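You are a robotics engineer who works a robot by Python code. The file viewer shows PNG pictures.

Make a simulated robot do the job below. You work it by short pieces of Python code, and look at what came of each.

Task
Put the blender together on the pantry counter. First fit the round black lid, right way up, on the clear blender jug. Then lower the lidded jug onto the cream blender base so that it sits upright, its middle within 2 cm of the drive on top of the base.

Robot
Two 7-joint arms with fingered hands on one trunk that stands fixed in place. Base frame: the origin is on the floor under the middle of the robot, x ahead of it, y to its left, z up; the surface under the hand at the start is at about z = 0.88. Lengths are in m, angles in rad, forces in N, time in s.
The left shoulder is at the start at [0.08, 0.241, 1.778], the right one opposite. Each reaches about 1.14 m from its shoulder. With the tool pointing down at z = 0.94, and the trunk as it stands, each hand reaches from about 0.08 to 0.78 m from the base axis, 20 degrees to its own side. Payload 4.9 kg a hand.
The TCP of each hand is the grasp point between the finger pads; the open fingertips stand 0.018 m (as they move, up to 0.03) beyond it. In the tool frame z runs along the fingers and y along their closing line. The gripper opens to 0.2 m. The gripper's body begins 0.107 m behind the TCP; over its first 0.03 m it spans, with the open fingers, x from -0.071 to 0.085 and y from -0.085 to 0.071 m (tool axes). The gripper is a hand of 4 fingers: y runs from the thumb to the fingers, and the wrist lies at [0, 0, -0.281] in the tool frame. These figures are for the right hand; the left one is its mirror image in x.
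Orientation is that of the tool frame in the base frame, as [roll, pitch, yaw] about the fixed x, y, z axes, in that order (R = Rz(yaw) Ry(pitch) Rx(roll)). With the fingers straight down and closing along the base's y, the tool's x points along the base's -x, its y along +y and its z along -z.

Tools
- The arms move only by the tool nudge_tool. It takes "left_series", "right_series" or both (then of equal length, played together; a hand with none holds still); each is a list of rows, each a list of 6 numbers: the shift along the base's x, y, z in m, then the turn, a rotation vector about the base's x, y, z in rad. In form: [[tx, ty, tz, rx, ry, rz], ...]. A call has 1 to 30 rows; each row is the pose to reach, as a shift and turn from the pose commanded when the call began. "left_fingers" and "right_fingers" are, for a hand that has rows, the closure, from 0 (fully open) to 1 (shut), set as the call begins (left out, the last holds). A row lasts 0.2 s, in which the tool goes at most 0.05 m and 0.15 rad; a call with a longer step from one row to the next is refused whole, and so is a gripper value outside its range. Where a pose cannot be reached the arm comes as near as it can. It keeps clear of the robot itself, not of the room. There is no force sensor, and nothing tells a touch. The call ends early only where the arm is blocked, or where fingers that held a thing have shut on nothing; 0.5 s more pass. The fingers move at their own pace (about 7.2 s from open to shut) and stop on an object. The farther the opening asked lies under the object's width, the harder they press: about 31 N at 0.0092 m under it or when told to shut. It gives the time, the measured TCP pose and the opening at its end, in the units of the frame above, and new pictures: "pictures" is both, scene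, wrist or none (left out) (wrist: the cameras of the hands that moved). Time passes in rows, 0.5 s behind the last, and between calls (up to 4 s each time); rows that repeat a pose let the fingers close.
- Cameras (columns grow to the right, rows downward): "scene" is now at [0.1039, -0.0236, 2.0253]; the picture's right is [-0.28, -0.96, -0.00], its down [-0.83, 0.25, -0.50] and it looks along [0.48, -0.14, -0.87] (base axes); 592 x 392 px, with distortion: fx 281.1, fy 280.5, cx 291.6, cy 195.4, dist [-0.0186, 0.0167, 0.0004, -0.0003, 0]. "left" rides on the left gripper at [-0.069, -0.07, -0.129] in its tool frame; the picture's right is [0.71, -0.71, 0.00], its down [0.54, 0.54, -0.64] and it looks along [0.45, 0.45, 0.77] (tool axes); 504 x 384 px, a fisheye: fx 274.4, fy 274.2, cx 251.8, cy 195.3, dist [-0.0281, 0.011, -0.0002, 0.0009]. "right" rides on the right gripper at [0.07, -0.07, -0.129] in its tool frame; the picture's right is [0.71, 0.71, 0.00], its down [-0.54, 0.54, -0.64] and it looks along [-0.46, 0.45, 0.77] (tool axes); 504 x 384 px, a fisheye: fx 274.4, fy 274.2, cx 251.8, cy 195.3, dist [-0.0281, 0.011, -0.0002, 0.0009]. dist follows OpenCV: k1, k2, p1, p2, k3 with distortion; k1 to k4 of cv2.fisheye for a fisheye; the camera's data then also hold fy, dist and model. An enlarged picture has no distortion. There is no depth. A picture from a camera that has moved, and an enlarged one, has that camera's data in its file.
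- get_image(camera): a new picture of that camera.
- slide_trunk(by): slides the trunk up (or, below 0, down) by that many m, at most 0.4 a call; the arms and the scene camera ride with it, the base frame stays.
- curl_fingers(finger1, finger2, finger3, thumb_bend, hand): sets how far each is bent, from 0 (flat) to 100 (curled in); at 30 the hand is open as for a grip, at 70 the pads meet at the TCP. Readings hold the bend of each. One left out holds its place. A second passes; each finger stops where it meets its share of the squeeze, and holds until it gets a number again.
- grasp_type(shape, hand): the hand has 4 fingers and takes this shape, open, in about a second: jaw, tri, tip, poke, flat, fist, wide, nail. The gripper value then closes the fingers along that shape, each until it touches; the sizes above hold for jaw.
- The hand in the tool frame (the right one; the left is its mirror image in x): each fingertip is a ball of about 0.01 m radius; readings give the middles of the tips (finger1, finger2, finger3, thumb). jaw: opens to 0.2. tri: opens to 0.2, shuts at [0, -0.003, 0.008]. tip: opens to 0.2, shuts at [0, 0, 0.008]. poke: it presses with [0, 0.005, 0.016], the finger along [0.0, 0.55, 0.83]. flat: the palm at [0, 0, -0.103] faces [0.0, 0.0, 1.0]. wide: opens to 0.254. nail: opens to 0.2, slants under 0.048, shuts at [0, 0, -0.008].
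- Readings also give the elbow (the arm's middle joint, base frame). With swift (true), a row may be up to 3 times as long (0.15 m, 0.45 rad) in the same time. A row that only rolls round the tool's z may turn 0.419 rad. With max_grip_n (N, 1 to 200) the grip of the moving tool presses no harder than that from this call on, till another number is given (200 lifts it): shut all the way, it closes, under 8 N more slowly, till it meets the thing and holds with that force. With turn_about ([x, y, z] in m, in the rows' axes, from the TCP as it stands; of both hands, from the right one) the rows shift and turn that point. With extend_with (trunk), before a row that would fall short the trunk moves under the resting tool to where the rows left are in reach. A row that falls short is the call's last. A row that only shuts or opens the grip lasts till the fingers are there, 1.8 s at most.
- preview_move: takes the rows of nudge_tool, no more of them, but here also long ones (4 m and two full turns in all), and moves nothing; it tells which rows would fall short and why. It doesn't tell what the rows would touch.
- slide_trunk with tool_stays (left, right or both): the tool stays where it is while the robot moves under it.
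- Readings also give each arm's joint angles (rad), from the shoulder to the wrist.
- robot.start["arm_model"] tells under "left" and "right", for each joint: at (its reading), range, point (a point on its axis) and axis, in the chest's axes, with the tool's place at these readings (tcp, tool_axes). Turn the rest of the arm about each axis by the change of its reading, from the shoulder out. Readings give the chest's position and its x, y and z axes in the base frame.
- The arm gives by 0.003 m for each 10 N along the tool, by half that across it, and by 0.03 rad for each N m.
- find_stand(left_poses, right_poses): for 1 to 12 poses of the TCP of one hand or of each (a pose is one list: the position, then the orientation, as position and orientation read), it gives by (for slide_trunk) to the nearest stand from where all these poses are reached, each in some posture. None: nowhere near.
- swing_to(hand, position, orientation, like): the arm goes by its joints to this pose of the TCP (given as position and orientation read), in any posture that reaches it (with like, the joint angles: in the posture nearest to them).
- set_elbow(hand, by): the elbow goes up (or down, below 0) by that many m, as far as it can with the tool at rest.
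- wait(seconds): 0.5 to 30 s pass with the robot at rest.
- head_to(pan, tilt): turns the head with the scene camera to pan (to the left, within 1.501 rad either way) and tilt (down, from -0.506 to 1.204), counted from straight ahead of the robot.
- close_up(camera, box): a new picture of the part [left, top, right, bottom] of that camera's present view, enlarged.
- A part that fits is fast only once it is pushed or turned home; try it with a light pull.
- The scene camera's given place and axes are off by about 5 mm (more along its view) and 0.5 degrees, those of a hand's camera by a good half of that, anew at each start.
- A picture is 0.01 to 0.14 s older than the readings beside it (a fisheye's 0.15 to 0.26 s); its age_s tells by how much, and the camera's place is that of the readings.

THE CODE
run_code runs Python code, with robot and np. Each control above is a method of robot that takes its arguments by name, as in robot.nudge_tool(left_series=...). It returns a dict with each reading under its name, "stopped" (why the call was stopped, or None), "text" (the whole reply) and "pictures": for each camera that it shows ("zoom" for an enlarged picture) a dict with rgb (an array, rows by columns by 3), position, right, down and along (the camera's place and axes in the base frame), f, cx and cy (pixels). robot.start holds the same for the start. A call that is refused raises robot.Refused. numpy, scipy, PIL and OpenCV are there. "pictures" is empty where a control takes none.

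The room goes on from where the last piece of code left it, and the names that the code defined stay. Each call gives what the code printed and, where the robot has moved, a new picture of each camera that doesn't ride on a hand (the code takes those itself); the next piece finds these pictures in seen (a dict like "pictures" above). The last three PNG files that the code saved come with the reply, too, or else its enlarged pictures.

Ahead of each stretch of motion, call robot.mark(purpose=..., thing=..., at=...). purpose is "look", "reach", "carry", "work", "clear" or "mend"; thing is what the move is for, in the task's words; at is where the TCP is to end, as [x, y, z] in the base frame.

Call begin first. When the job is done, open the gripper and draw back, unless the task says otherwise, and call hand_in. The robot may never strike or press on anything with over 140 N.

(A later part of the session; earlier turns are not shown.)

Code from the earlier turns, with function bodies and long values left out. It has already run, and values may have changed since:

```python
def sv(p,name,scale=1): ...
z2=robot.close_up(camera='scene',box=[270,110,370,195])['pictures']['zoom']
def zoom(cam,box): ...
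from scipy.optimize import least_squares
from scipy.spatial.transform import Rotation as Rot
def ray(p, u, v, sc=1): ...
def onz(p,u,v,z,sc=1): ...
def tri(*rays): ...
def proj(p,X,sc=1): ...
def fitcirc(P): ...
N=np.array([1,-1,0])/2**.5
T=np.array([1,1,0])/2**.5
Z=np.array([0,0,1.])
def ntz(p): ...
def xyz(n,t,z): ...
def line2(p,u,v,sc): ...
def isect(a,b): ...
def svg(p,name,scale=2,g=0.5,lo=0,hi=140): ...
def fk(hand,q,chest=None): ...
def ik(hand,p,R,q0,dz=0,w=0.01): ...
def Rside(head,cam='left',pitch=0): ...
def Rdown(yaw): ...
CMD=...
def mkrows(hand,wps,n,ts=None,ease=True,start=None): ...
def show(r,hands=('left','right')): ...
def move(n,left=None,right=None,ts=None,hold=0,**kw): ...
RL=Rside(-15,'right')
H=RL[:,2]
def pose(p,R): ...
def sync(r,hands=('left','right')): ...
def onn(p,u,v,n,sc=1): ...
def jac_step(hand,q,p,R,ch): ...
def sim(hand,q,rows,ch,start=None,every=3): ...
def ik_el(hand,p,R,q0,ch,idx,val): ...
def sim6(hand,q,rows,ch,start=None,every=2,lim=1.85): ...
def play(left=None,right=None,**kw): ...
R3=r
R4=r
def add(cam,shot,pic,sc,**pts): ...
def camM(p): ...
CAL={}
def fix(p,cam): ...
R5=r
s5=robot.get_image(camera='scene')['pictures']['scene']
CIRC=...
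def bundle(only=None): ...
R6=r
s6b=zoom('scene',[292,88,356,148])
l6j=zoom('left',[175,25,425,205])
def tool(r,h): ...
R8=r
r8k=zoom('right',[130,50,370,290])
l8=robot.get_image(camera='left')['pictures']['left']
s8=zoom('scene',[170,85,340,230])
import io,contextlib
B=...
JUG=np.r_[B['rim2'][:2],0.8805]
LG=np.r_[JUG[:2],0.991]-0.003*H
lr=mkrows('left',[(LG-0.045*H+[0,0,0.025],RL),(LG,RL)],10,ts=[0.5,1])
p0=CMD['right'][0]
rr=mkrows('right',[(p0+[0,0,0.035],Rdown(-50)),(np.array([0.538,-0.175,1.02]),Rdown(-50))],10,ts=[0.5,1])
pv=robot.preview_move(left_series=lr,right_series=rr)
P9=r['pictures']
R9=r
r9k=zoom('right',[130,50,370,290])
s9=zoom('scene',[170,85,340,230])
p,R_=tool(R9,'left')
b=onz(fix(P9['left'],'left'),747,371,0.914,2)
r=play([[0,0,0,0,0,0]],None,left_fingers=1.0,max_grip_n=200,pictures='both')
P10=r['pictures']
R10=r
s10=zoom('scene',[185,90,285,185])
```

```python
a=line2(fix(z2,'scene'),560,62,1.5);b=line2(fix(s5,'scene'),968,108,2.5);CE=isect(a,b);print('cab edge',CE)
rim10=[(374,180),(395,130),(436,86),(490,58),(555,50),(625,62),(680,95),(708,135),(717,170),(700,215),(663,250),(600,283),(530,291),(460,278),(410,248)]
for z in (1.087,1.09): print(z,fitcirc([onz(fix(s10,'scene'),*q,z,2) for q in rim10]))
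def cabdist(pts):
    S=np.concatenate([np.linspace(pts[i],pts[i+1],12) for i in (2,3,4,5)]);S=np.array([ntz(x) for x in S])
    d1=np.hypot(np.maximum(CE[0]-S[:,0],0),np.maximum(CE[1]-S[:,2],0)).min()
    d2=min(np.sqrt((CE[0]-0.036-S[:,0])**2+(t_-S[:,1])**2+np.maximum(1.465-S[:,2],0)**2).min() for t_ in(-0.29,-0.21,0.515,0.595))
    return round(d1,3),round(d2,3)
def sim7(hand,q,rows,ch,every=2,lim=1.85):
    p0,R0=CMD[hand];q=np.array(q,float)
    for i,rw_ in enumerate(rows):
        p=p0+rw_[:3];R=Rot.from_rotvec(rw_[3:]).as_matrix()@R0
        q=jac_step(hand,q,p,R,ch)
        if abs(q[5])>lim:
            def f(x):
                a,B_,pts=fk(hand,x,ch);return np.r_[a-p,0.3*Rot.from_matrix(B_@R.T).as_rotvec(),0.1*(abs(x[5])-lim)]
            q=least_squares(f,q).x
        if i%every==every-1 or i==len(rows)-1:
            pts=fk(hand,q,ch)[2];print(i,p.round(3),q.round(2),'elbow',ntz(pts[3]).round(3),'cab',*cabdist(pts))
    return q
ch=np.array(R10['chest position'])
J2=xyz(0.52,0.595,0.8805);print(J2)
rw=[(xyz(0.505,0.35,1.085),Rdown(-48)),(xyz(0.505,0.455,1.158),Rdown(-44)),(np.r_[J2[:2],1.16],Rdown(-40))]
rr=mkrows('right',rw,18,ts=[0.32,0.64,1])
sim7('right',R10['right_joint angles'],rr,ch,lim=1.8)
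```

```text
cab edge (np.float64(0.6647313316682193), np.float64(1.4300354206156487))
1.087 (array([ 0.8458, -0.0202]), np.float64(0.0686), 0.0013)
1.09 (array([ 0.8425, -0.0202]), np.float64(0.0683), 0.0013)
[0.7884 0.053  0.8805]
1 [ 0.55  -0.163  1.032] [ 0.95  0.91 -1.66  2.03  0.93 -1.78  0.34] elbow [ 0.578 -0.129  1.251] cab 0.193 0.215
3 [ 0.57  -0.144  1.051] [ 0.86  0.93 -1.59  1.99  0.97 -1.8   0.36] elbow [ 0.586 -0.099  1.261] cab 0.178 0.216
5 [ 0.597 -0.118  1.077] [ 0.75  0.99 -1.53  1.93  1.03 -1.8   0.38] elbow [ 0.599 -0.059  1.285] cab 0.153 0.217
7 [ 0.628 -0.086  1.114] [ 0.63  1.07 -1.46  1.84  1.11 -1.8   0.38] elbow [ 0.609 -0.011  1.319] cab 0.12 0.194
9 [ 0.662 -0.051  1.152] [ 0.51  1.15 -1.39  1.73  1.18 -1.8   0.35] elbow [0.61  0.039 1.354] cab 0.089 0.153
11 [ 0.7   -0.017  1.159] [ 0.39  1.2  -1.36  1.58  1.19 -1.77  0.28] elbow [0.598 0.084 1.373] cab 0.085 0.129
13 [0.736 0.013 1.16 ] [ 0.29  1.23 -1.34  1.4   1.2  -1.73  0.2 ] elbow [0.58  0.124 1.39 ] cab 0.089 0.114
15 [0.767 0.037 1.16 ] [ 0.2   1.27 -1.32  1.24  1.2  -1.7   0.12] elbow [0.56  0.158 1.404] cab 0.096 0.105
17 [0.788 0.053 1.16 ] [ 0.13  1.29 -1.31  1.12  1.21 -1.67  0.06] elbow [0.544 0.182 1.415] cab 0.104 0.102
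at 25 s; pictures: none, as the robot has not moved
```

```python
for a,b in ((R5,R6),(R8,R9),(R3,R4)):
    st=tool(a,'right');q=np.array(a['right_joint angles']);c_=np.array(a['chest position']);p1,R1_,_=fk('right',b['right_joint angles'],c_);p0,R0_,_=fk('right',q,c_)
    for u in np.linspace(.1,1,10): q=jac_step('right',q,p0+(p1-p0)*u,Rot.from_rotvec(u*Rot.from_matrix(R1_@R0_.T).as_rotvec()).as_matrix()@R0_,c_)
    print(a['right_joint angles'][5],q[5],b['right_joint angles'][5])
def tilt(R,axis,deg): return Rot.from_rotvec(np.radians(deg)*axis).as_matrix()@R
J2=xyz(0.505,0.595,0.8805)
for name,rw in (('low',[(xyz(0.485,0.36,1.075),Rdown(-48)),(xyz(0.47,0.47,1.145),Rdown(-44)),(np.r_[J2[:2],1.15],Rdown(-40))]),
                ('lean',[(xyz(0.50,0.36,1.085),tilt(Rdown(-48),T,-9)),(xyz(0.495,0.46,1.155),tilt(Rdown(-44),T,-11)),(np.r_[J2[:2],1.152],Rdown(-40))])):
    print(name);sim7('right',R10['right_joint angles'],mkrows('right',rw,18,ts=[0.32,0.64,1]),ch,lim=1.72)
```

```text
-1.988 -1.7997289935223637 -1.696
-1.693 -1.8694921284874941 -1.772
-1.991 -1.5418181045586994 -1.473
low
1 [ 0.549 -0.158  1.03 ] [ 0.93  0.97 -1.71  2.03  0.98 -1.72  0.39] elbow [ 0.594 -0.126  1.272] cab 0.17 0.197
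3 [ 0.567 -0.132  1.046] [ 0.83  1.01 -1.66  1.99  1.02 -1.72  0.43] elbow [ 0.603 -0.091  1.286] cab 0.154 0.198
5 [ 0.59  -0.098  1.068] [ 0.72  1.05 -1.6   1.92  1.07 -1.72  0.45] elbow [ 0.61  -0.046  1.307] cab 0.135 0.209
7 [ 0.618 -0.058  1.101] [ 0.59  1.13 -1.53  1.84  1.15 -1.72  0.46] elbow [0.614 0.007 1.338] cab 0.106 0.209
9 [ 0.649 -0.016  1.138] [ 0.46  1.2  -1.47  1.73  1.22 -1.72  0.43] elbow [0.609 0.06  1.372] cab 0.081 0.178
11 [0.685 0.016 1.147] [ 0.35  1.24 -1.44  1.57  1.24 -1.7   0.36] elbow [0.594 0.101 1.388] cab 0.082 0.157
13 [0.723 0.04  1.149] [ 0.26  1.27 -1.42  1.41  1.25 -1.67  0.27] elbow [0.576 0.136 1.402] cab 0.093 0.138
15 [0.755 0.055 1.15 ] [ 0.19  1.3  -1.4   1.26  1.26 -1.64  0.17] elbow [0.559 0.164 1.414] cab 0.102 0.123
17 [0.778 0.064 1.15 ] [ 0.13  1.31 -1.39  1.14  1.26 -1.62  0.11] elbow [0.545 0.182 1.422] cab 0.107 0.113
lean
1 [ 0.552 -0.16   1.032] [ 0.92  0.99 -1.72  2.04  0.95 -1.72  0.42] elbow [ 0.599 -0.122  1.28 ] cab 0.161 0.191
3 [ 0.573 -0.137  1.052] [ 0.81  1.06 -1.7   2.02  0.97 -1.72  0.49] elbow [ 0.614 -0.081  1.306] cab 0.133 0.188
5 [ 0.6   -0.108  1.077] [ 0.68  1.14 -1.67  1.97  1.01 -1.72  0.54] elbow [ 0.625 -0.032  1.34 ] cab 0.099 0.199
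7 [ 0.63  -0.074  1.113] [ 0.56  1.23 -1.62  1.89  1.08 -1.72  0.55] elbow [0.627 0.019 1.378] cab 0.064 0.222
9 [ 0.66 -0.04  1.15] [ 0.46  1.31 -1.58  1.79  1.15 -1.72  0.52] elbow [0.621 0.065 1.415] cab 0.046 0.203
11 [ 0.695 -0.006  1.155] [ 0.36  1.33 -1.55  1.64  1.17 -1.69  0.44] elbow [0.604 0.103 1.424] cab 0.061 0.179
13 [0.729 0.024 1.154] [ 0.27  1.34 -1.51  1.46  1.22 -1.65  0.33] elbow [0.585 0.135 1.428] cab 0.08 0.15
15 [0.758 0.048 1.153] [ 0.2   1.34 -1.47  1.29  1.27 -1.62  0.21] elbow [0.566 0.162 1.43 ] cab 0.098 0.126
17 [0.778 0.064 1.152] [ 0.14  1.34 -1.44  1.14  1.31 -1.6   0.11] elbow [0.549 0.183 1.433] cab 0.103 0.111
at 25 s; pictures: none, as the robot has not moved
```

```python
J2=xyz(0.51,0.595,0.8805)
pL=CMD['left'][0];d=J2-JUG
lw=[(pL+0.15*d+[0,0,0.012],RL),(pL+0.85*d+[0,0,0.012],RL),(pL+d+[0,0,-0.002],RL)]
lr=mkrows('left',lw,11,ts=[0.28,0.68,1]);lr+= [lr[-1]]*7
rw=[(xyz(0.49,0.36,1.098),tilt(Rdown(-48),N,7)),(xyz(0.48,0.47,1.158),tilt(Rdown(-44),N,8)),(np.r_[J2[:2],1.155],Rdown(-40))]
rr=mkrows('right',rw,18,ts=[0.32,0.64,1])
sim7('right',R10['right_joint angles'],rr,ch,lim=1.75)
sph=[([-0.069,-0.07,-0.135],0.022),([0,0,-0.135],0.078),([0,0,-0.21],0.05),([0,0,-0.281],0.05)]+[([sx*a,sy*a,z],0.016) for sx,sy in((-1,0),(0,1)) for a,z in((0.06,-0.11),(0.088,-0.059),(0.096,-0.02),(0.096,0.01))]
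for i,(a,b) in enumerate(zip(lr,rr)):
    pl_=pL+a[:3];pr=CMD['right'][0]+b[:3];Rr=Rot.from_rotvec(b[3:]).as_matrix()@CMD['right'][1]
    def dl(X):
        x=Rr.T@(X-pr);return np.hypot(max(np.hypot(x[0],x[1])-0.074,0),max(x[2]-0.043,0))
    jc=JUG+a[:3]+[0,0,0.21]
    print(i,round(min(dl(pl_+RL@np.array(c))-r_ for c,r_ in sph),3),round(min(dl(jc+0.07*np.array([np.cos(u),np.sin(u),0])) for u in np.arange(0,6.3,.2)),3),end=' | ')
print(robot.preview_move(left_series=lr,right_series=rr)['text'])
```

```text
1 [ 0.55  -0.159  1.037] [ 0.96  0.92 -1.67  2.06  0.93 -1.75  0.36] elbow [ 0.581 -0.135  1.255] cab 0.19 0.21
3 [ 0.568 -0.134  1.061] [ 0.89  0.93 -1.61  2.05  0.95 -1.75  0.37] elbow [ 0.586 -0.112  1.261] cab 0.177 0.212
5 [ 0.593 -0.102  1.09 ] [ 0.79  0.96 -1.52  2.02  0.98 -1.75  0.39] elbow [ 0.593 -0.076  1.273] cab 0.16 0.217
7 [ 0.623 -0.063  1.123] [ 0.66  1.02 -1.44  1.94  1.03 -1.75  0.4 ] elbow [ 0.601 -0.025  1.298] cab 0.137 0.221
9 [ 0.656 -0.023  1.154] [ 0.53  1.08 -1.36  1.83  1.08 -1.74  0.38] elbow [0.601 0.027 1.326] cab 0.115 0.186
11 [0.692 0.009 1.158] [ 0.42  1.13 -1.33  1.68  1.09 -1.71  0.32] elbow [0.592 0.07  1.345] cab 0.108 0.158
13 [0.729 0.034 1.157] [ 0.3   1.18 -1.31  1.49  1.12 -1.7   0.24] elbow [0.577 0.114 1.368] cab 0.105 0.136
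15 [0.76  0.051 1.156] [ 0.2   1.23 -1.29  1.29  1.15 -1.69  0.15] elbow [0.557 0.154 1.389] cab 0.107 0.12
17 [0.781 0.06  1.155] [ 0.12  1.26 -1.29  1.14  1.17 -1.69  0.08] elbow [0.539 0.182 1.405] cab 0.113 0.112
0 0.07 0.19 | 1 0.058 0.181 | 2 0.044 0.167 | 3 0.031 0.15 | 4 0.026 0.129 | 5 0.033 0.105 | 6 0.04 0.079 | 7 0.028 0.053 | 8 0.034 0.029 | 9 0.045 0.029 | 10 0.048 0.033 | 11 0.045 0.03 | 12 0.042 0.027 | 13 0.04 0.024 | 14 0.039 0.023 | 15 0.039 0.023 | 16 0.039 0.023 | 17 0.039 0.024 | every row is in reach
left fingertips at the last pose, as now bent (base frame): [[0.77, -0.014, 1.051], [0.809, 0.127, 1.049], [0.804, 0.118, 0.931], [0.773, -0.002, 0.928]]
right fingertips at the last pose, as now bent (base frame): [[0.758, 0.081, 1.147], [0.803, 0.084, 1.148], [0.807, 0.04, 1.148], [0.762, 0.035, 1.148]]
at 25 s; pictures: scene
```

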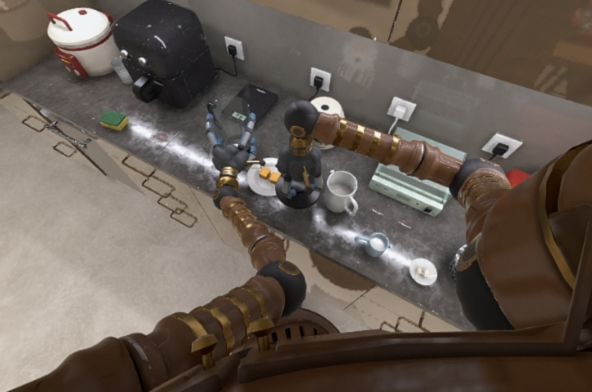

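```python
lw=[(pL+0.15*d+[0,0,0.015],RL),(pL+0.85*d+[0,0,0.014],RL),(pL+d+[0,0,-0.002],RL)]
lr=mkrows('left',lw,11,ts=[0.28,0.68,1]);lr+= [lr[-1]]*7
robot.mark(purpose='carry',thing='round black lid',at=[float(J2[0]),float(J2[1]),1.115])
r=play(lr,rr,pictures='both');show(r)
P11=r['pictures'];R11=r
r11=zoom('right',[120,30,380,290]); svg(r11,'r11.png',2,0.8,10,190)
s11=zoom('scene',[155,85,275,200]); svg(s11,'s11.png',2,0.8,0,200);svg(P11['left'],'l.png',2.5,0.8,0,180)
```

```text
t 30.3 stopped None
left position [0.7795, 0.061, 0.9897]
left orientation [1.574, 0.79, 1.309]
left grip_width 0.1713
left bend [35.0, 36.0, 40.0, 37.0]
left fingertips [[-0.0978, -0.0078, 0.0108], [0.0084, 0.0926, 0.012], [0.0849, 0.0023, 0.0096], [-0.0006, -0.0881, 0.0104]]
left joint angles [-1.407, 0.686, 2.044, 1.484, 1.292, -0.82, -1.293]
left elbow [0.161, -0.0183, 1.1701]
right position [0.7823, 0.058, 1.154]
right orientation [3.134, -0.001, 2.445]
right grip_width 0.0478
right bend [61.0, 62.0, 62.0, 60.0]
right fingertips [[0.0329, 0.0002, 0.0087], [0.0, 0.0319, 0.0068], [-0.0305, 0.0004, 0.007], [-0.0002, -0.0318, 0.0073]]
right joint angles [0.141, 1.267, -1.302, 1.185, 1.18, -1.684, 0.103]
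right elbow [0.5069, -0.2621, 1.4042]
chest [0.0085, -0.001, 1.5273]
at 30 s; pictures: scene, r11.png, s11.png, l.png
```

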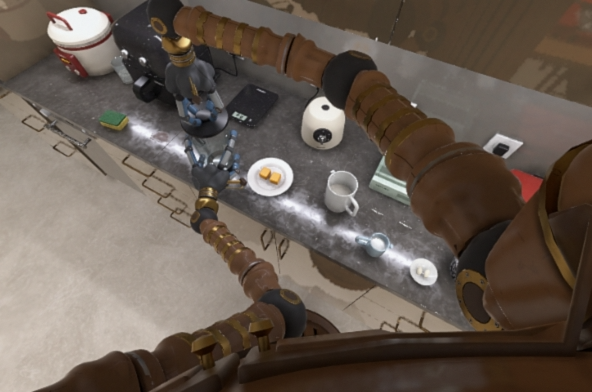

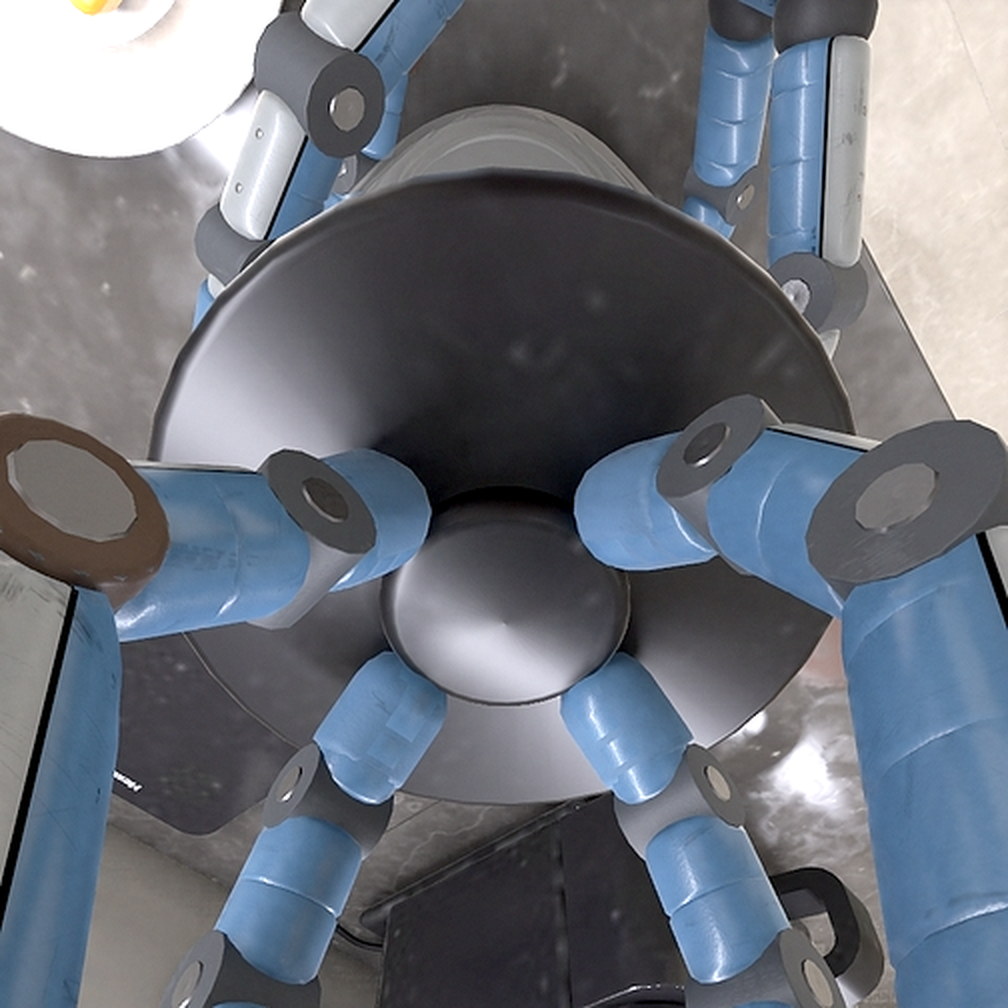

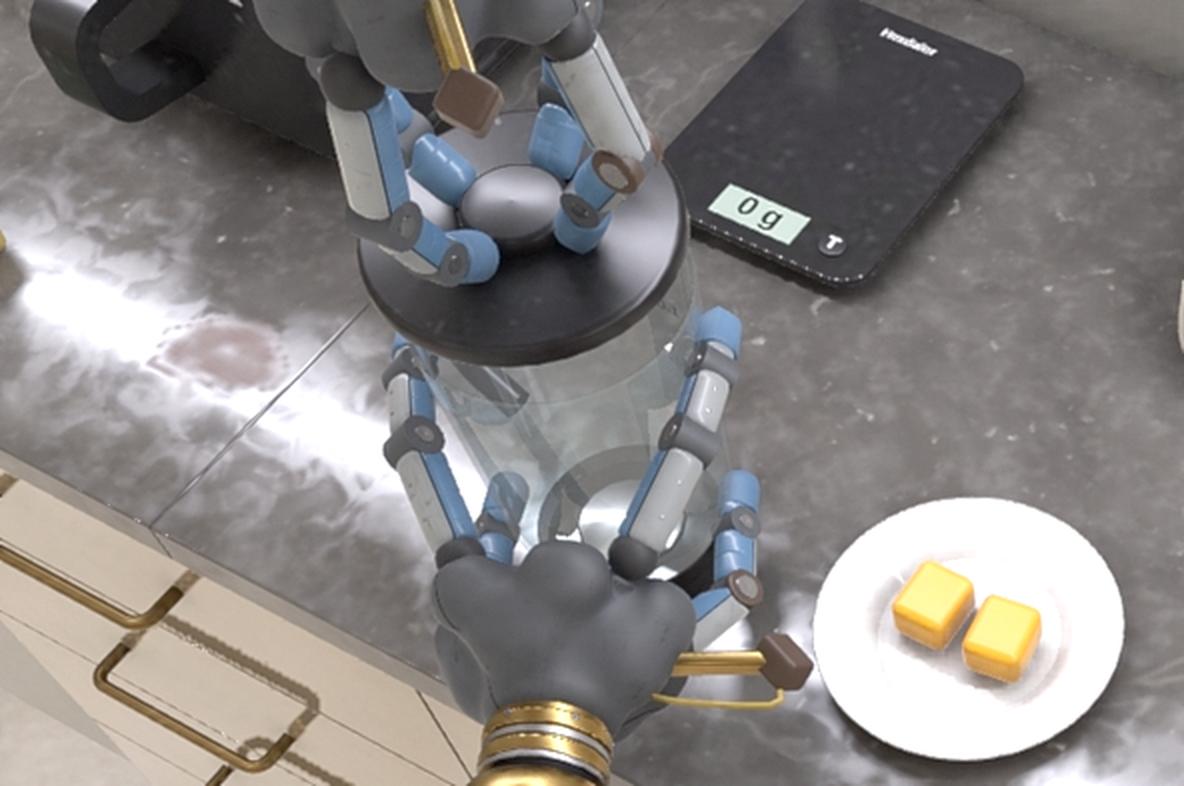

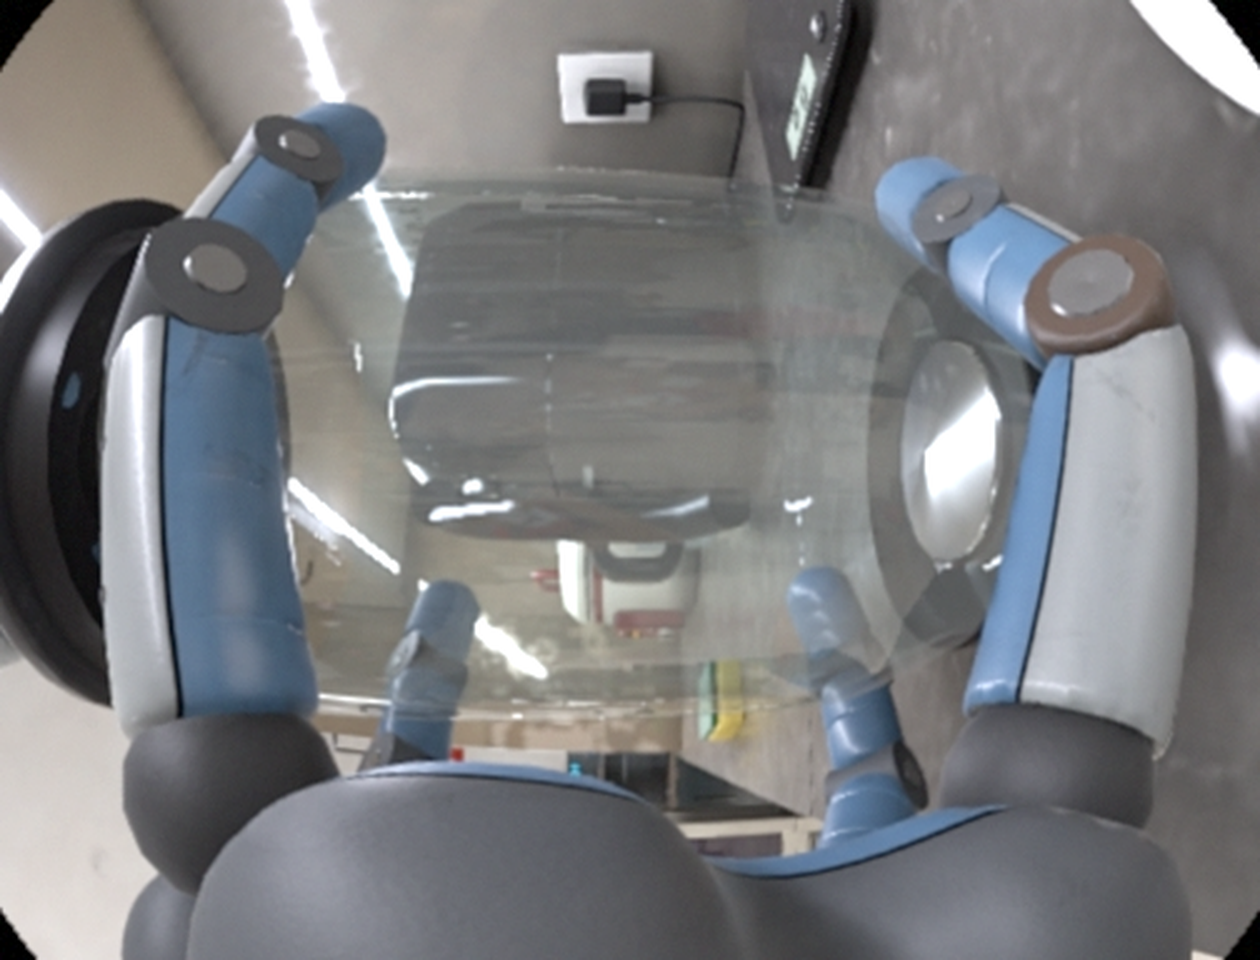

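```python
s11b=zoom('scene',[178,103,234,155]); svg(s11b,'s11.png',2,0.9,10,170)
r11b=zoom('right',[150,15,350,150]); svg(r11b,'r11.png',2,0.8,10,170)
l11b=zoom('left',[0,60,170,300]); svg(l11b,'l.png',2,0.7,0,170)
def circ(c,z,r,a0=0,a1=360,n=13): u=np.radians(np.linspace(a0,a1,n));return np.c_[c[0]+r*np.cos(u),c[1]+r*np.sin(u),np.full(n,z)]
print('rim in right',proj(fix(r11b,'right'),circ(J2,1.087,0.069,140,230,7),2))
print('rim in scene',proj(fix(s11b,'scene'),circ(J2,1.087,0.069,100,300,7),2))
print('blade',onz(fix(P11['left'],'left'),924,462,0.914,2.5))
```

```text
rim in right [[798.677  518.1697]
 [720.6087 443.9753]
 [618.6543 394.1468]
 [503.0878 376.6122]
 [387.5234 394.4302]
 [285.6292 444.6611]
 [207.7979 519.4092]]
rim in scene [[320.2106 495.9081]
 [424.0963 603.8728]
 [601.7812 640.7231]
 [789.8388 592.1526]
 [921.2269 477.1143]
 [953.8378 337.7233]
 [882.6307 220.1562]]
blade [0.7839 0.0622 0.914 ]
at 30 s; pictures: s11.png, r11.png, l.png
```

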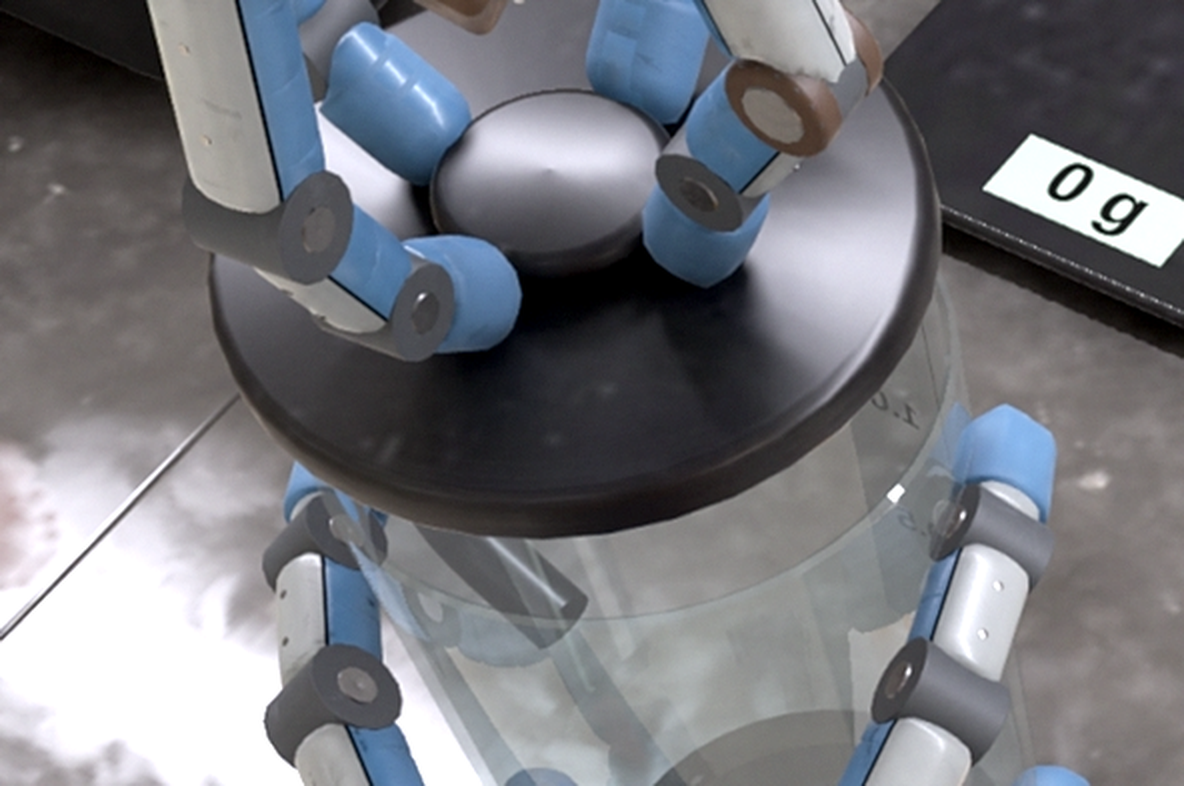

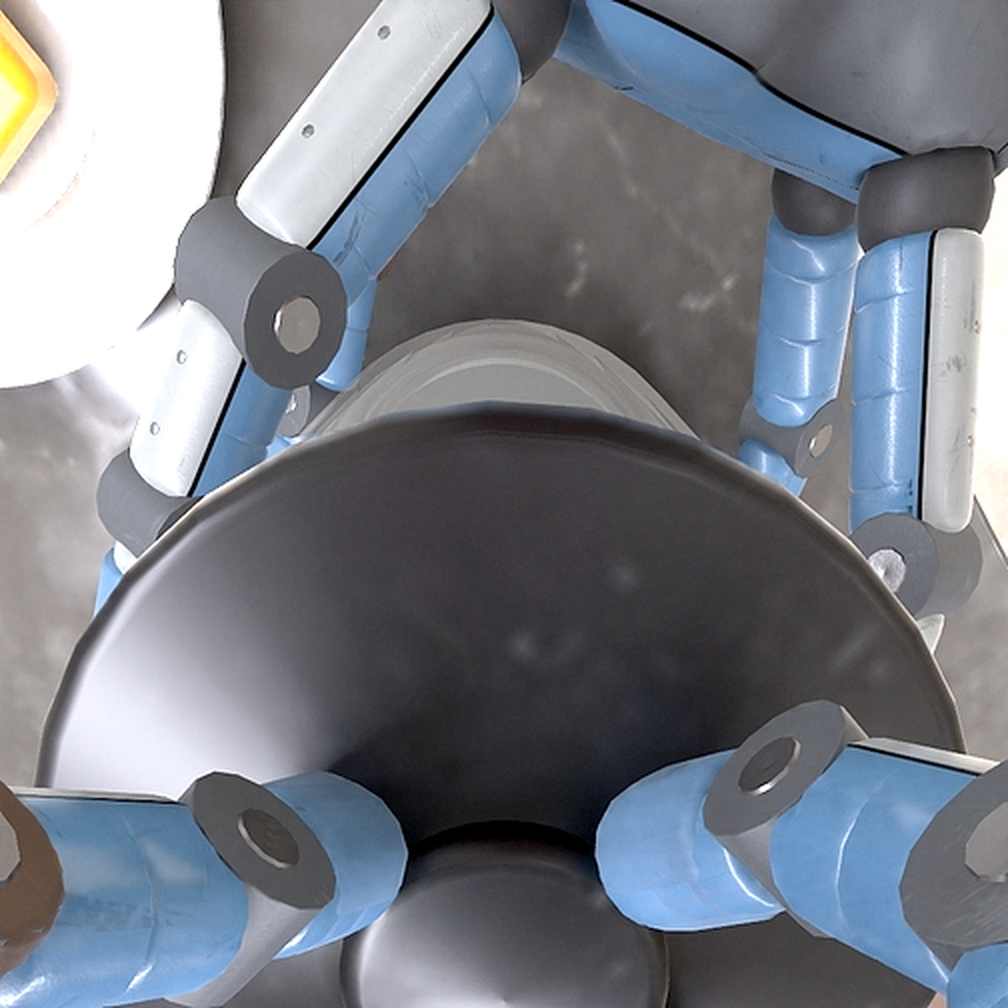

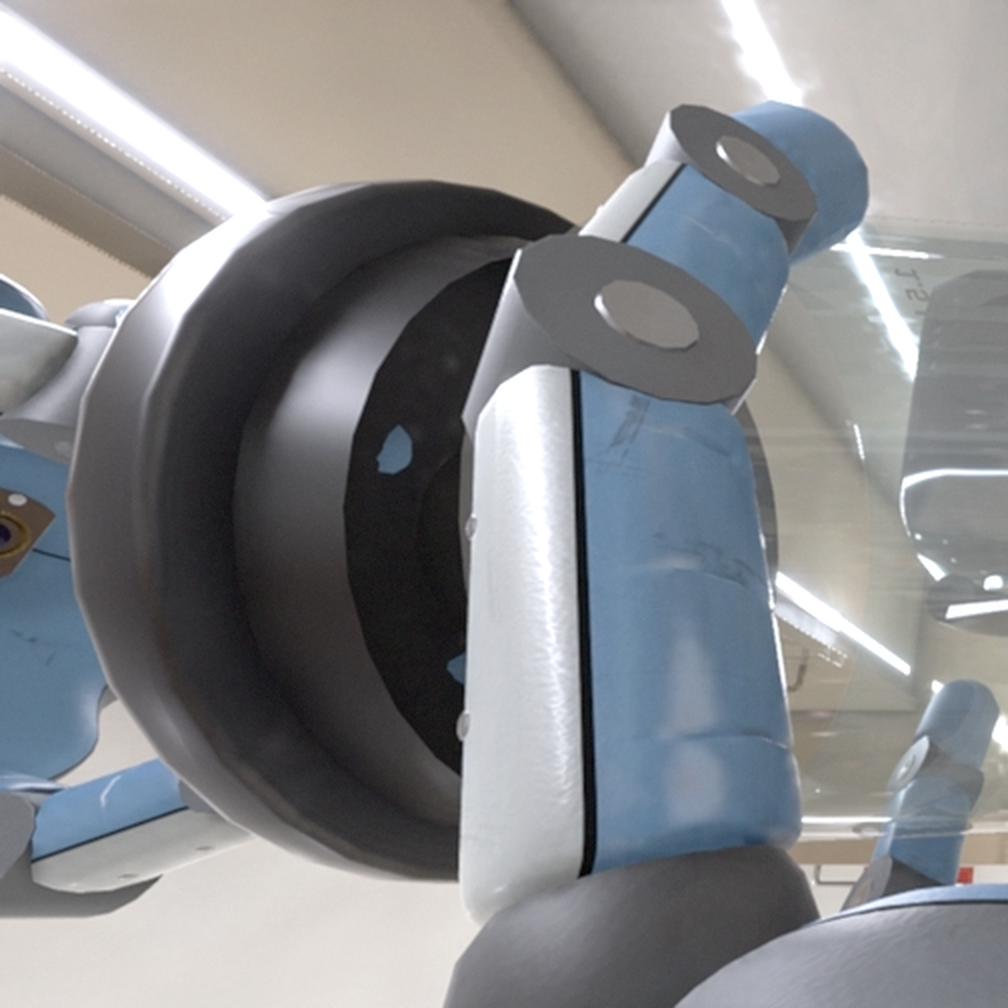

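```python
S=fix(s11b,'scene');Lc=fix(l11b,'left');Rc=fix(r11b,'right')
pR,RR_=tool(R11,'right')
rim11=[(335,505),(375,562),(430,594),(500,612),(600,620),(700,604),(790,570),(860,524),(899,494),(936,430),(952,370),(951,320)]
def fitr(P,r):
    P=np.array(P)[:,:2];x=least_squares(lambda c:np.linalg.norm(P-c,axis=1)-r,fitcirc(P)[0]);return x.x,round(float(np.std(x.fun)),5)
for z in (1.087,1.089): P=[onz(S,*q,z,2) for q in rim11];print('rim scene',z,fitcirc(P),fitr(P,0.0688))
print('apex scene',onz(S,550,171,pR[2]-0.003,2),'apex right',onz(fix(r11,'right'),505,623,pR[2]-0.003,2),tri(ray(S,550,171,2),ray(fix(r11,'right'),505,623,2)))
le=[(212,320),(245,405),(300,465),(400,517),(530,538),(650,524),(780,470),(870,400),(925,310),(942,240)]
for dz in (0.027,0.03): print('lid lower edge scene',dz,fitcirc([onz(S,*q,pR[2]-dz,2) for q in le]))
pg=[(510,260),(450,283),(400,335),(360,420),(344,520),(352,610),(385,690),(430,750),(460,777),(776,530)]
for dz in (0.041,0.043,0.045): print('plug',dz,fitcirc([onz(Lc,*q,pR[2]-dz,2) for q in pg]),fitcirc([onz(Lc,*q,pR[2]-dz,2) for q in pg[:-1]]))
pt=[(450,236),(370,262),(300,325),(250,420),(233,520),(245,630),(300,720),(380,790),(455,820)]
for dz in (0.027,0.03): print('plug top',dz,fitcirc([onz(Lc,*q,pR[2]-dz,2) for q in pt]))
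print('collar top in right',[fitcirc([onz(Rc,*q,z,2) for q in [(415,402),(450,374),(500,360),(550,368),(600,405)]]) for z in (0.91,)])
print('shoulder in right',[fitr([onz(Rc,*q,z,2) for q in [(370,368),(430,332),(500,319),(560,330),(620,364)]],0.0615) for z in (0.945,)])
# jug silhouettes in the left camera
Lf=fix(P11['left'],'left')
for a,b in (((400,170),(400,717)),((560,168),(560,718)),((700,175),(700,714))):
    o,d1=ray(Lf,*a,2.5);_,d2=ray(Lf,*b,2.5);a1=np.arctan2(d1[1],d1[0]);a2=np.arctan2(d2[1],d2[0]);z=o[2]+d1[2]/np.hypot(*d1[:2])*0.152;r_=np.interp(z,[.935,.965,1.01,1.06,1.087],[.0605,.0637,.0665,.0685,.0693])
    D=r_/np.sin((a2-a1)/2);m=(a1+a2)/2;print('sil',z,o[:2]+D*np.array([np.cos(m),np.sin(m)]))
l11c=zoom('left',[125,50,345,300]); svg(l11c,'l.png',2,1,40,150)
```

```text
rim scene 1.087 (array([0.7871, 0.06  ]), np.float64(0.0696), 0.00069) (array([0.7861, 0.0599]), 0.00075)
rim scene 1.089 (array([0.7851, 0.0598]), np.float64(0.0694), 0.00069) (array([0.7844, 0.0597]), 0.00072)
apex scene [0.7811 0.061  1.151 ] apex right [0.7835 0.0599 1.151 ] (array([0.7881, 0.0611, 1.1448]), array([0.0007, 0.0007]))
lid lower edge scene 0.027 (array([0.7803, 0.061 ]), np.float64(0.0742), 0.00043)
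lid lower edge scene 0.03 (array([0.7835, 0.0614]), np.float64(0.0746), 0.00043)
plug 0.041 (array([0.785 , 0.0601]), np.float64(0.0611), 0.00033) (array([0.7868, 0.061 ]), np.float64(0.0628), 0.0002)
plug 0.043 (array([0.7824, 0.0591]), np.float64(0.0601), 0.00032) (array([0.7842, 0.06  ]), np.float64(0.0618), 0.0002)
plug 0.045 (array([0.7799, 0.0581]), np.float64(0.0591), 0.00032) (array([0.7816, 0.059 ]), np.float64(0.0608), 0.0002)
plug top 0.027 (array([0.7879, 0.0607]), np.float64(0.0656), 0.0004)
plug top 0.03 (array([0.7843, 0.0594]), np.float64(0.0641), 0.00039)
collar top in right [(array([0.7747, 0.0606]), np.float64(0.0395), 3e-05)]
shoulder in right [(array([0.7833, 0.059 ]), 0.00028)]
sil 1.0422606706678907 [0.787  0.0589]
sil 1.0061821627246013 [0.7877 0.0593]
sil 0.9759873785798096 [0.7858 0.0589]
at 30 s; pictures: l.png
```

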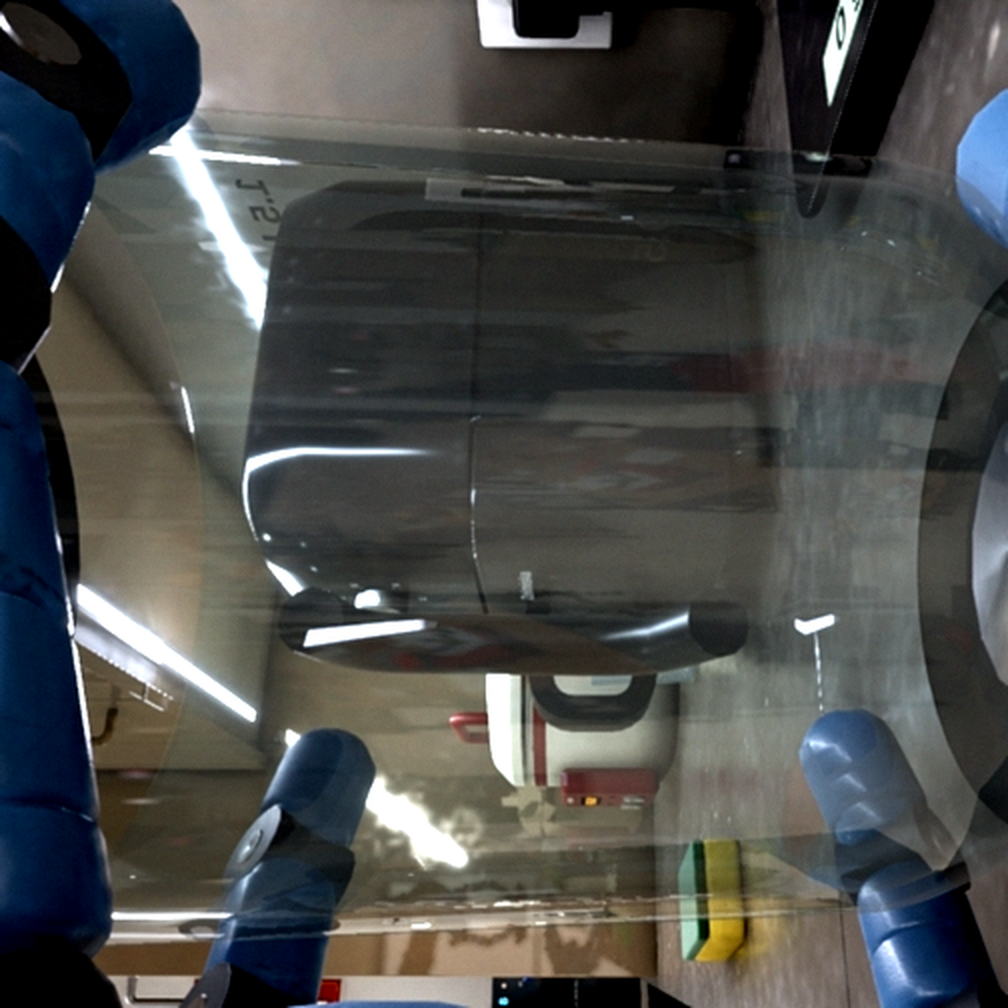

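```python
p0,R0=CMD['right']
tx=p0+[0.003,-0.0003,0]
robot.mark(purpose='carry',thing='round black lid',at=[float(tx[0]),float(tx[1]),1.113])
rr=mkrows('right',[(np.r_[tx[:2],1.136],R0),(np.r_[tx[:2],1.113],R0)],9,ts=[0.4,1])
r=play(None,rr,pictures='both');show(r)
P12=r['pictures'];R12=r
s12=zoom('scene',[178,108,238,163]); svg(s12,'s11.png',2,0.9,10,170)
r12=zoom('right',[120,30,380,290]); svg(r12,'r11.png',2,0.8,10,190)
l12=zoom('left',[0,50,210,320]); svg(l12,'l.png',2,0.8,0,170)
```

```text
t 32.6 stopped None
left position [0.7783, 0.0609, 0.9898]
left orientation [1.564, 0.788, 1.303]
left grip_width 0.1711
left bend [35.0, 36.0, 40.0, 37.0]
left fingertips [[-0.0978, -0.0078, 0.0108], [0.0084, 0.0926, 0.012], [0.0849, 0.0023, 0.0096], [-0.0006, -0.0881, 0.0104]]
left joint angles [-1.403, 0.684, 2.044, 1.475, 1.304, -0.824, -1.307]
left elbow [0.1607, -0.0179, 1.1725]
right position [0.7861, 0.0604, 1.1162]
right orientation [-3.134, -0.006, 2.444]
right grip_width 0.0478
right bend [61.0, 62.0, 62.0, 60.0]
right fingertips [[0.0332, -0.0009, 0.0074], [0.0, 0.0319, 0.0068], [-0.0305, 0.0004, 0.007], [0.0005, -0.0323, 0.0069]]
right joint angles [0.115, 1.239, -1.326, 1.112, 1.168, -1.635, 0.068]
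right elbow [0.5088, -0.2532, 1.3939]
chest [0.0064, -0.0002, 1.5282]
at 33 s; pictures: scene, s11.png, r11.png, l.png
```

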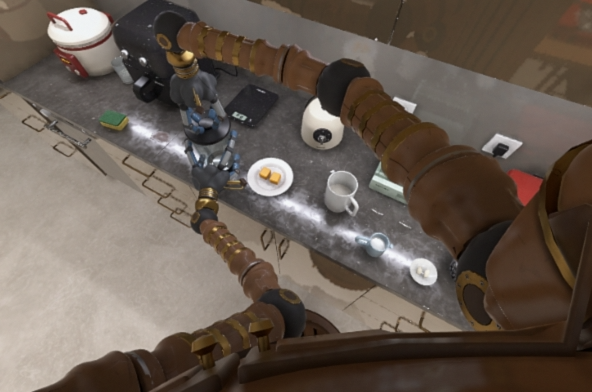

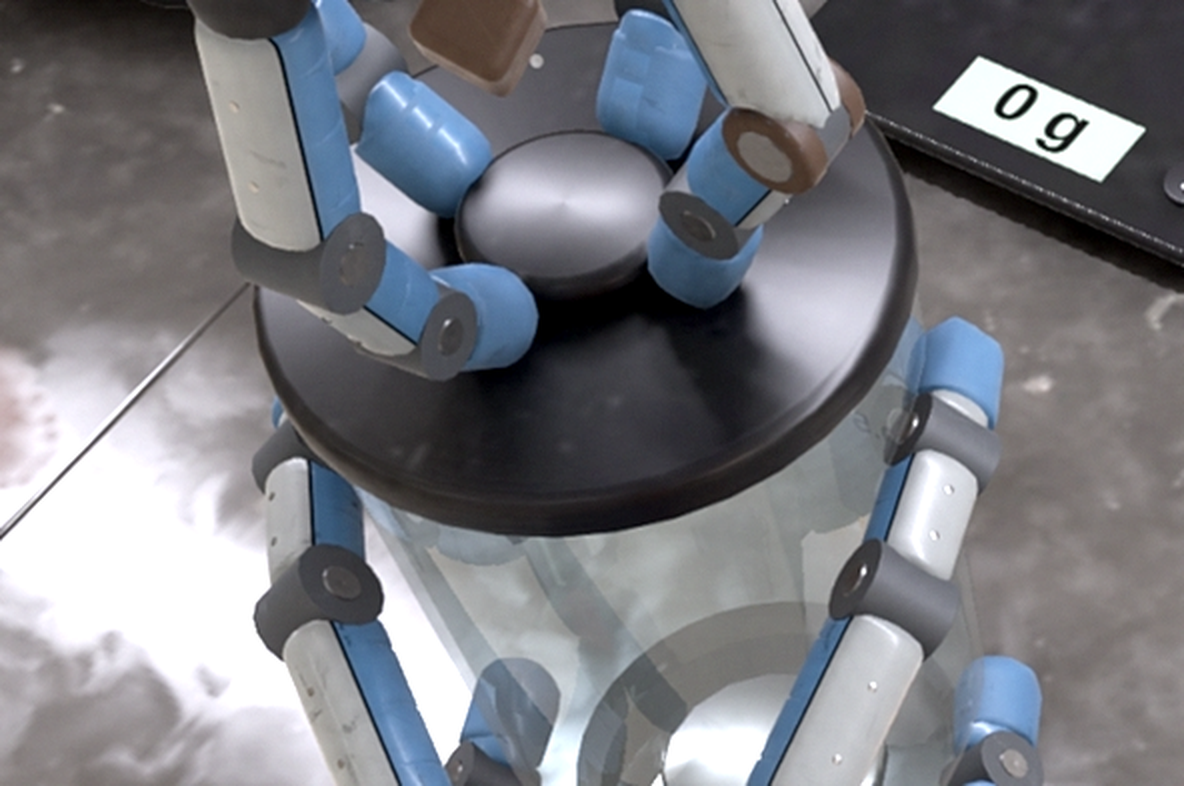

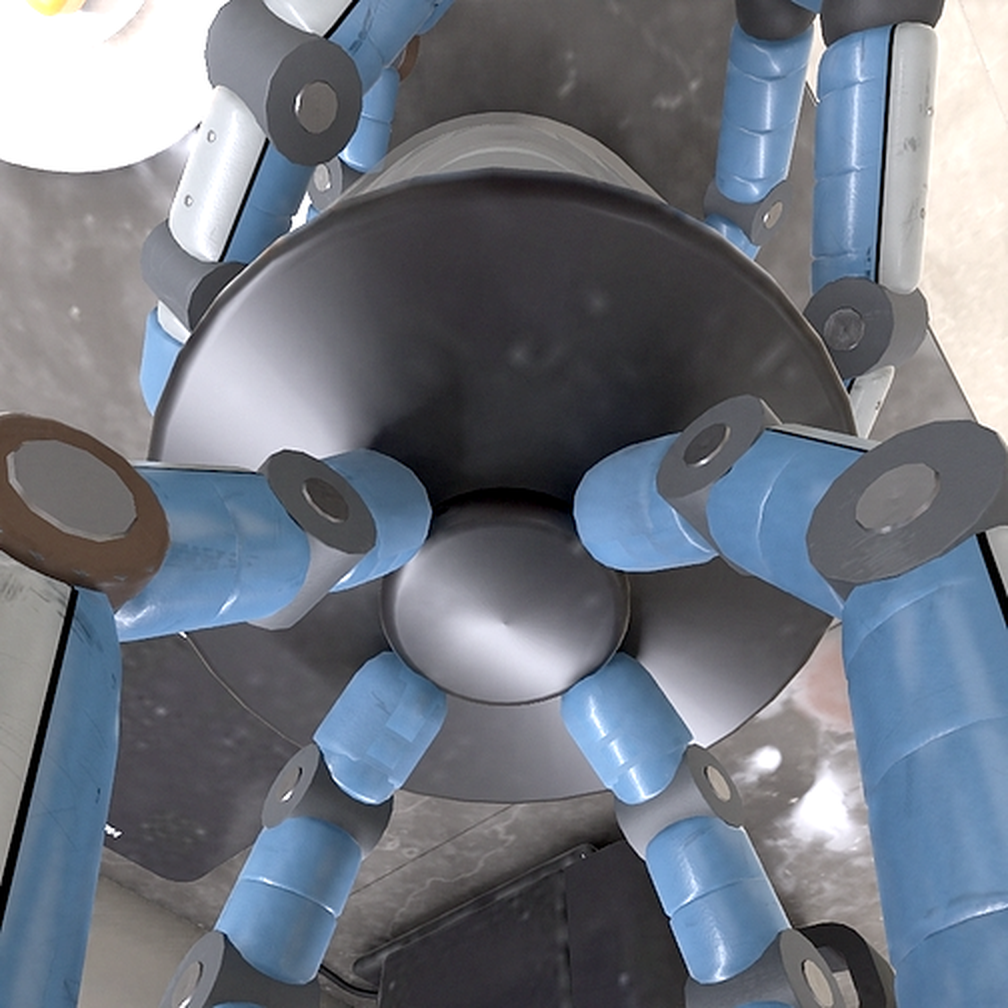

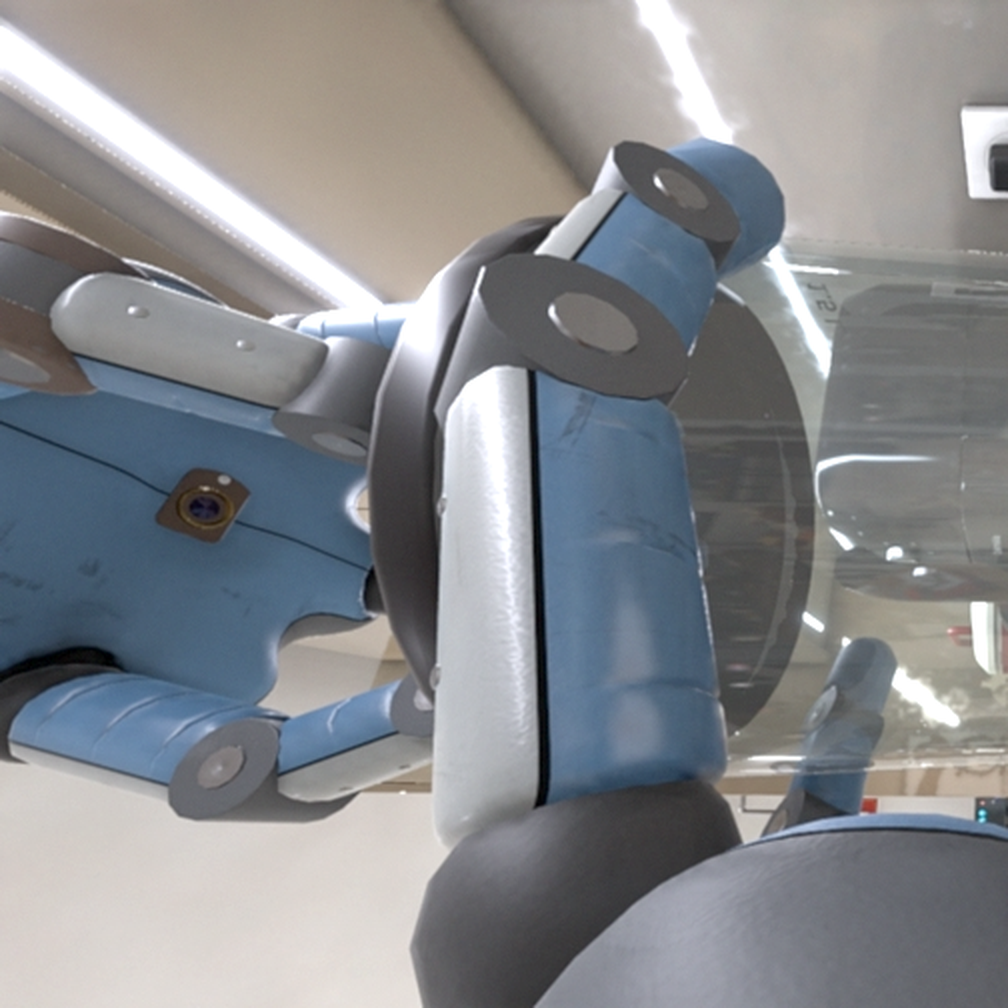

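```python
robot.mark(purpose='work',thing='round black lid',at=[float(tx[0]),float(tx[1]),1.103])
r=play(None,[[0,0,-z,0,0,0] for z in (0.003,0.006,0.009,0.011)],pictures='both');show(r)
P13=r['pictures'];R13=r
s13=zoom('scene',[178,108,238,163]); svg(s13,'s11.png',2,0.9,10,170)
r13=zoom('right',[120,30,380,290]); svg(r13,'r11.png',2,0.8,10,190)
l13=zoom('left',[0,50,210,320]); svg(l13,'l.png',2,0.8,0,170)
```

```text
t 33.9 stopped None
left position [0.778, 0.0611, 0.9897]
left orientation [1.556, 0.788, 1.3]
left grip_width 0.1711
left bend [35.0, 36.0, 40.0, 37.0]
left fingertips [[-0.0978, -0.0078, 0.0108], [0.0086, 0.0926, 0.0124], [0.0845, 0.0007, 0.0094], [-0.0006, -0.0881, 0.0104]]
left joint angles [-1.395, 0.682, 2.04, 1.464, 1.312, -0.826, -1.319]
left elbow [0.1621, -0.0161, 1.1694]
right position [0.7849, 0.0597, 1.116]
right orientation [-3.134, -0.006, 2.444]
right grip_width 0.0482
right bend [61.0, 62.0, 62.0, 60.0]
right fingertips [[0.0332, -0.0009, 0.0074], [0.0, 0.0319, 0.0068], [-0.0305, 0.0004, 0.007], [0.0005, -0.0323, 0.0069]]
right joint angles [0.112, 1.237, -1.323, 1.1, 1.166, -1.634, 0.061]
right elbow [0.5079, -0.2467, 1.3928]
chest [0.0047, -0.0005, 1.5283]
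at 34 s; pictures: scene, s11.png, r11.png, l.png
```

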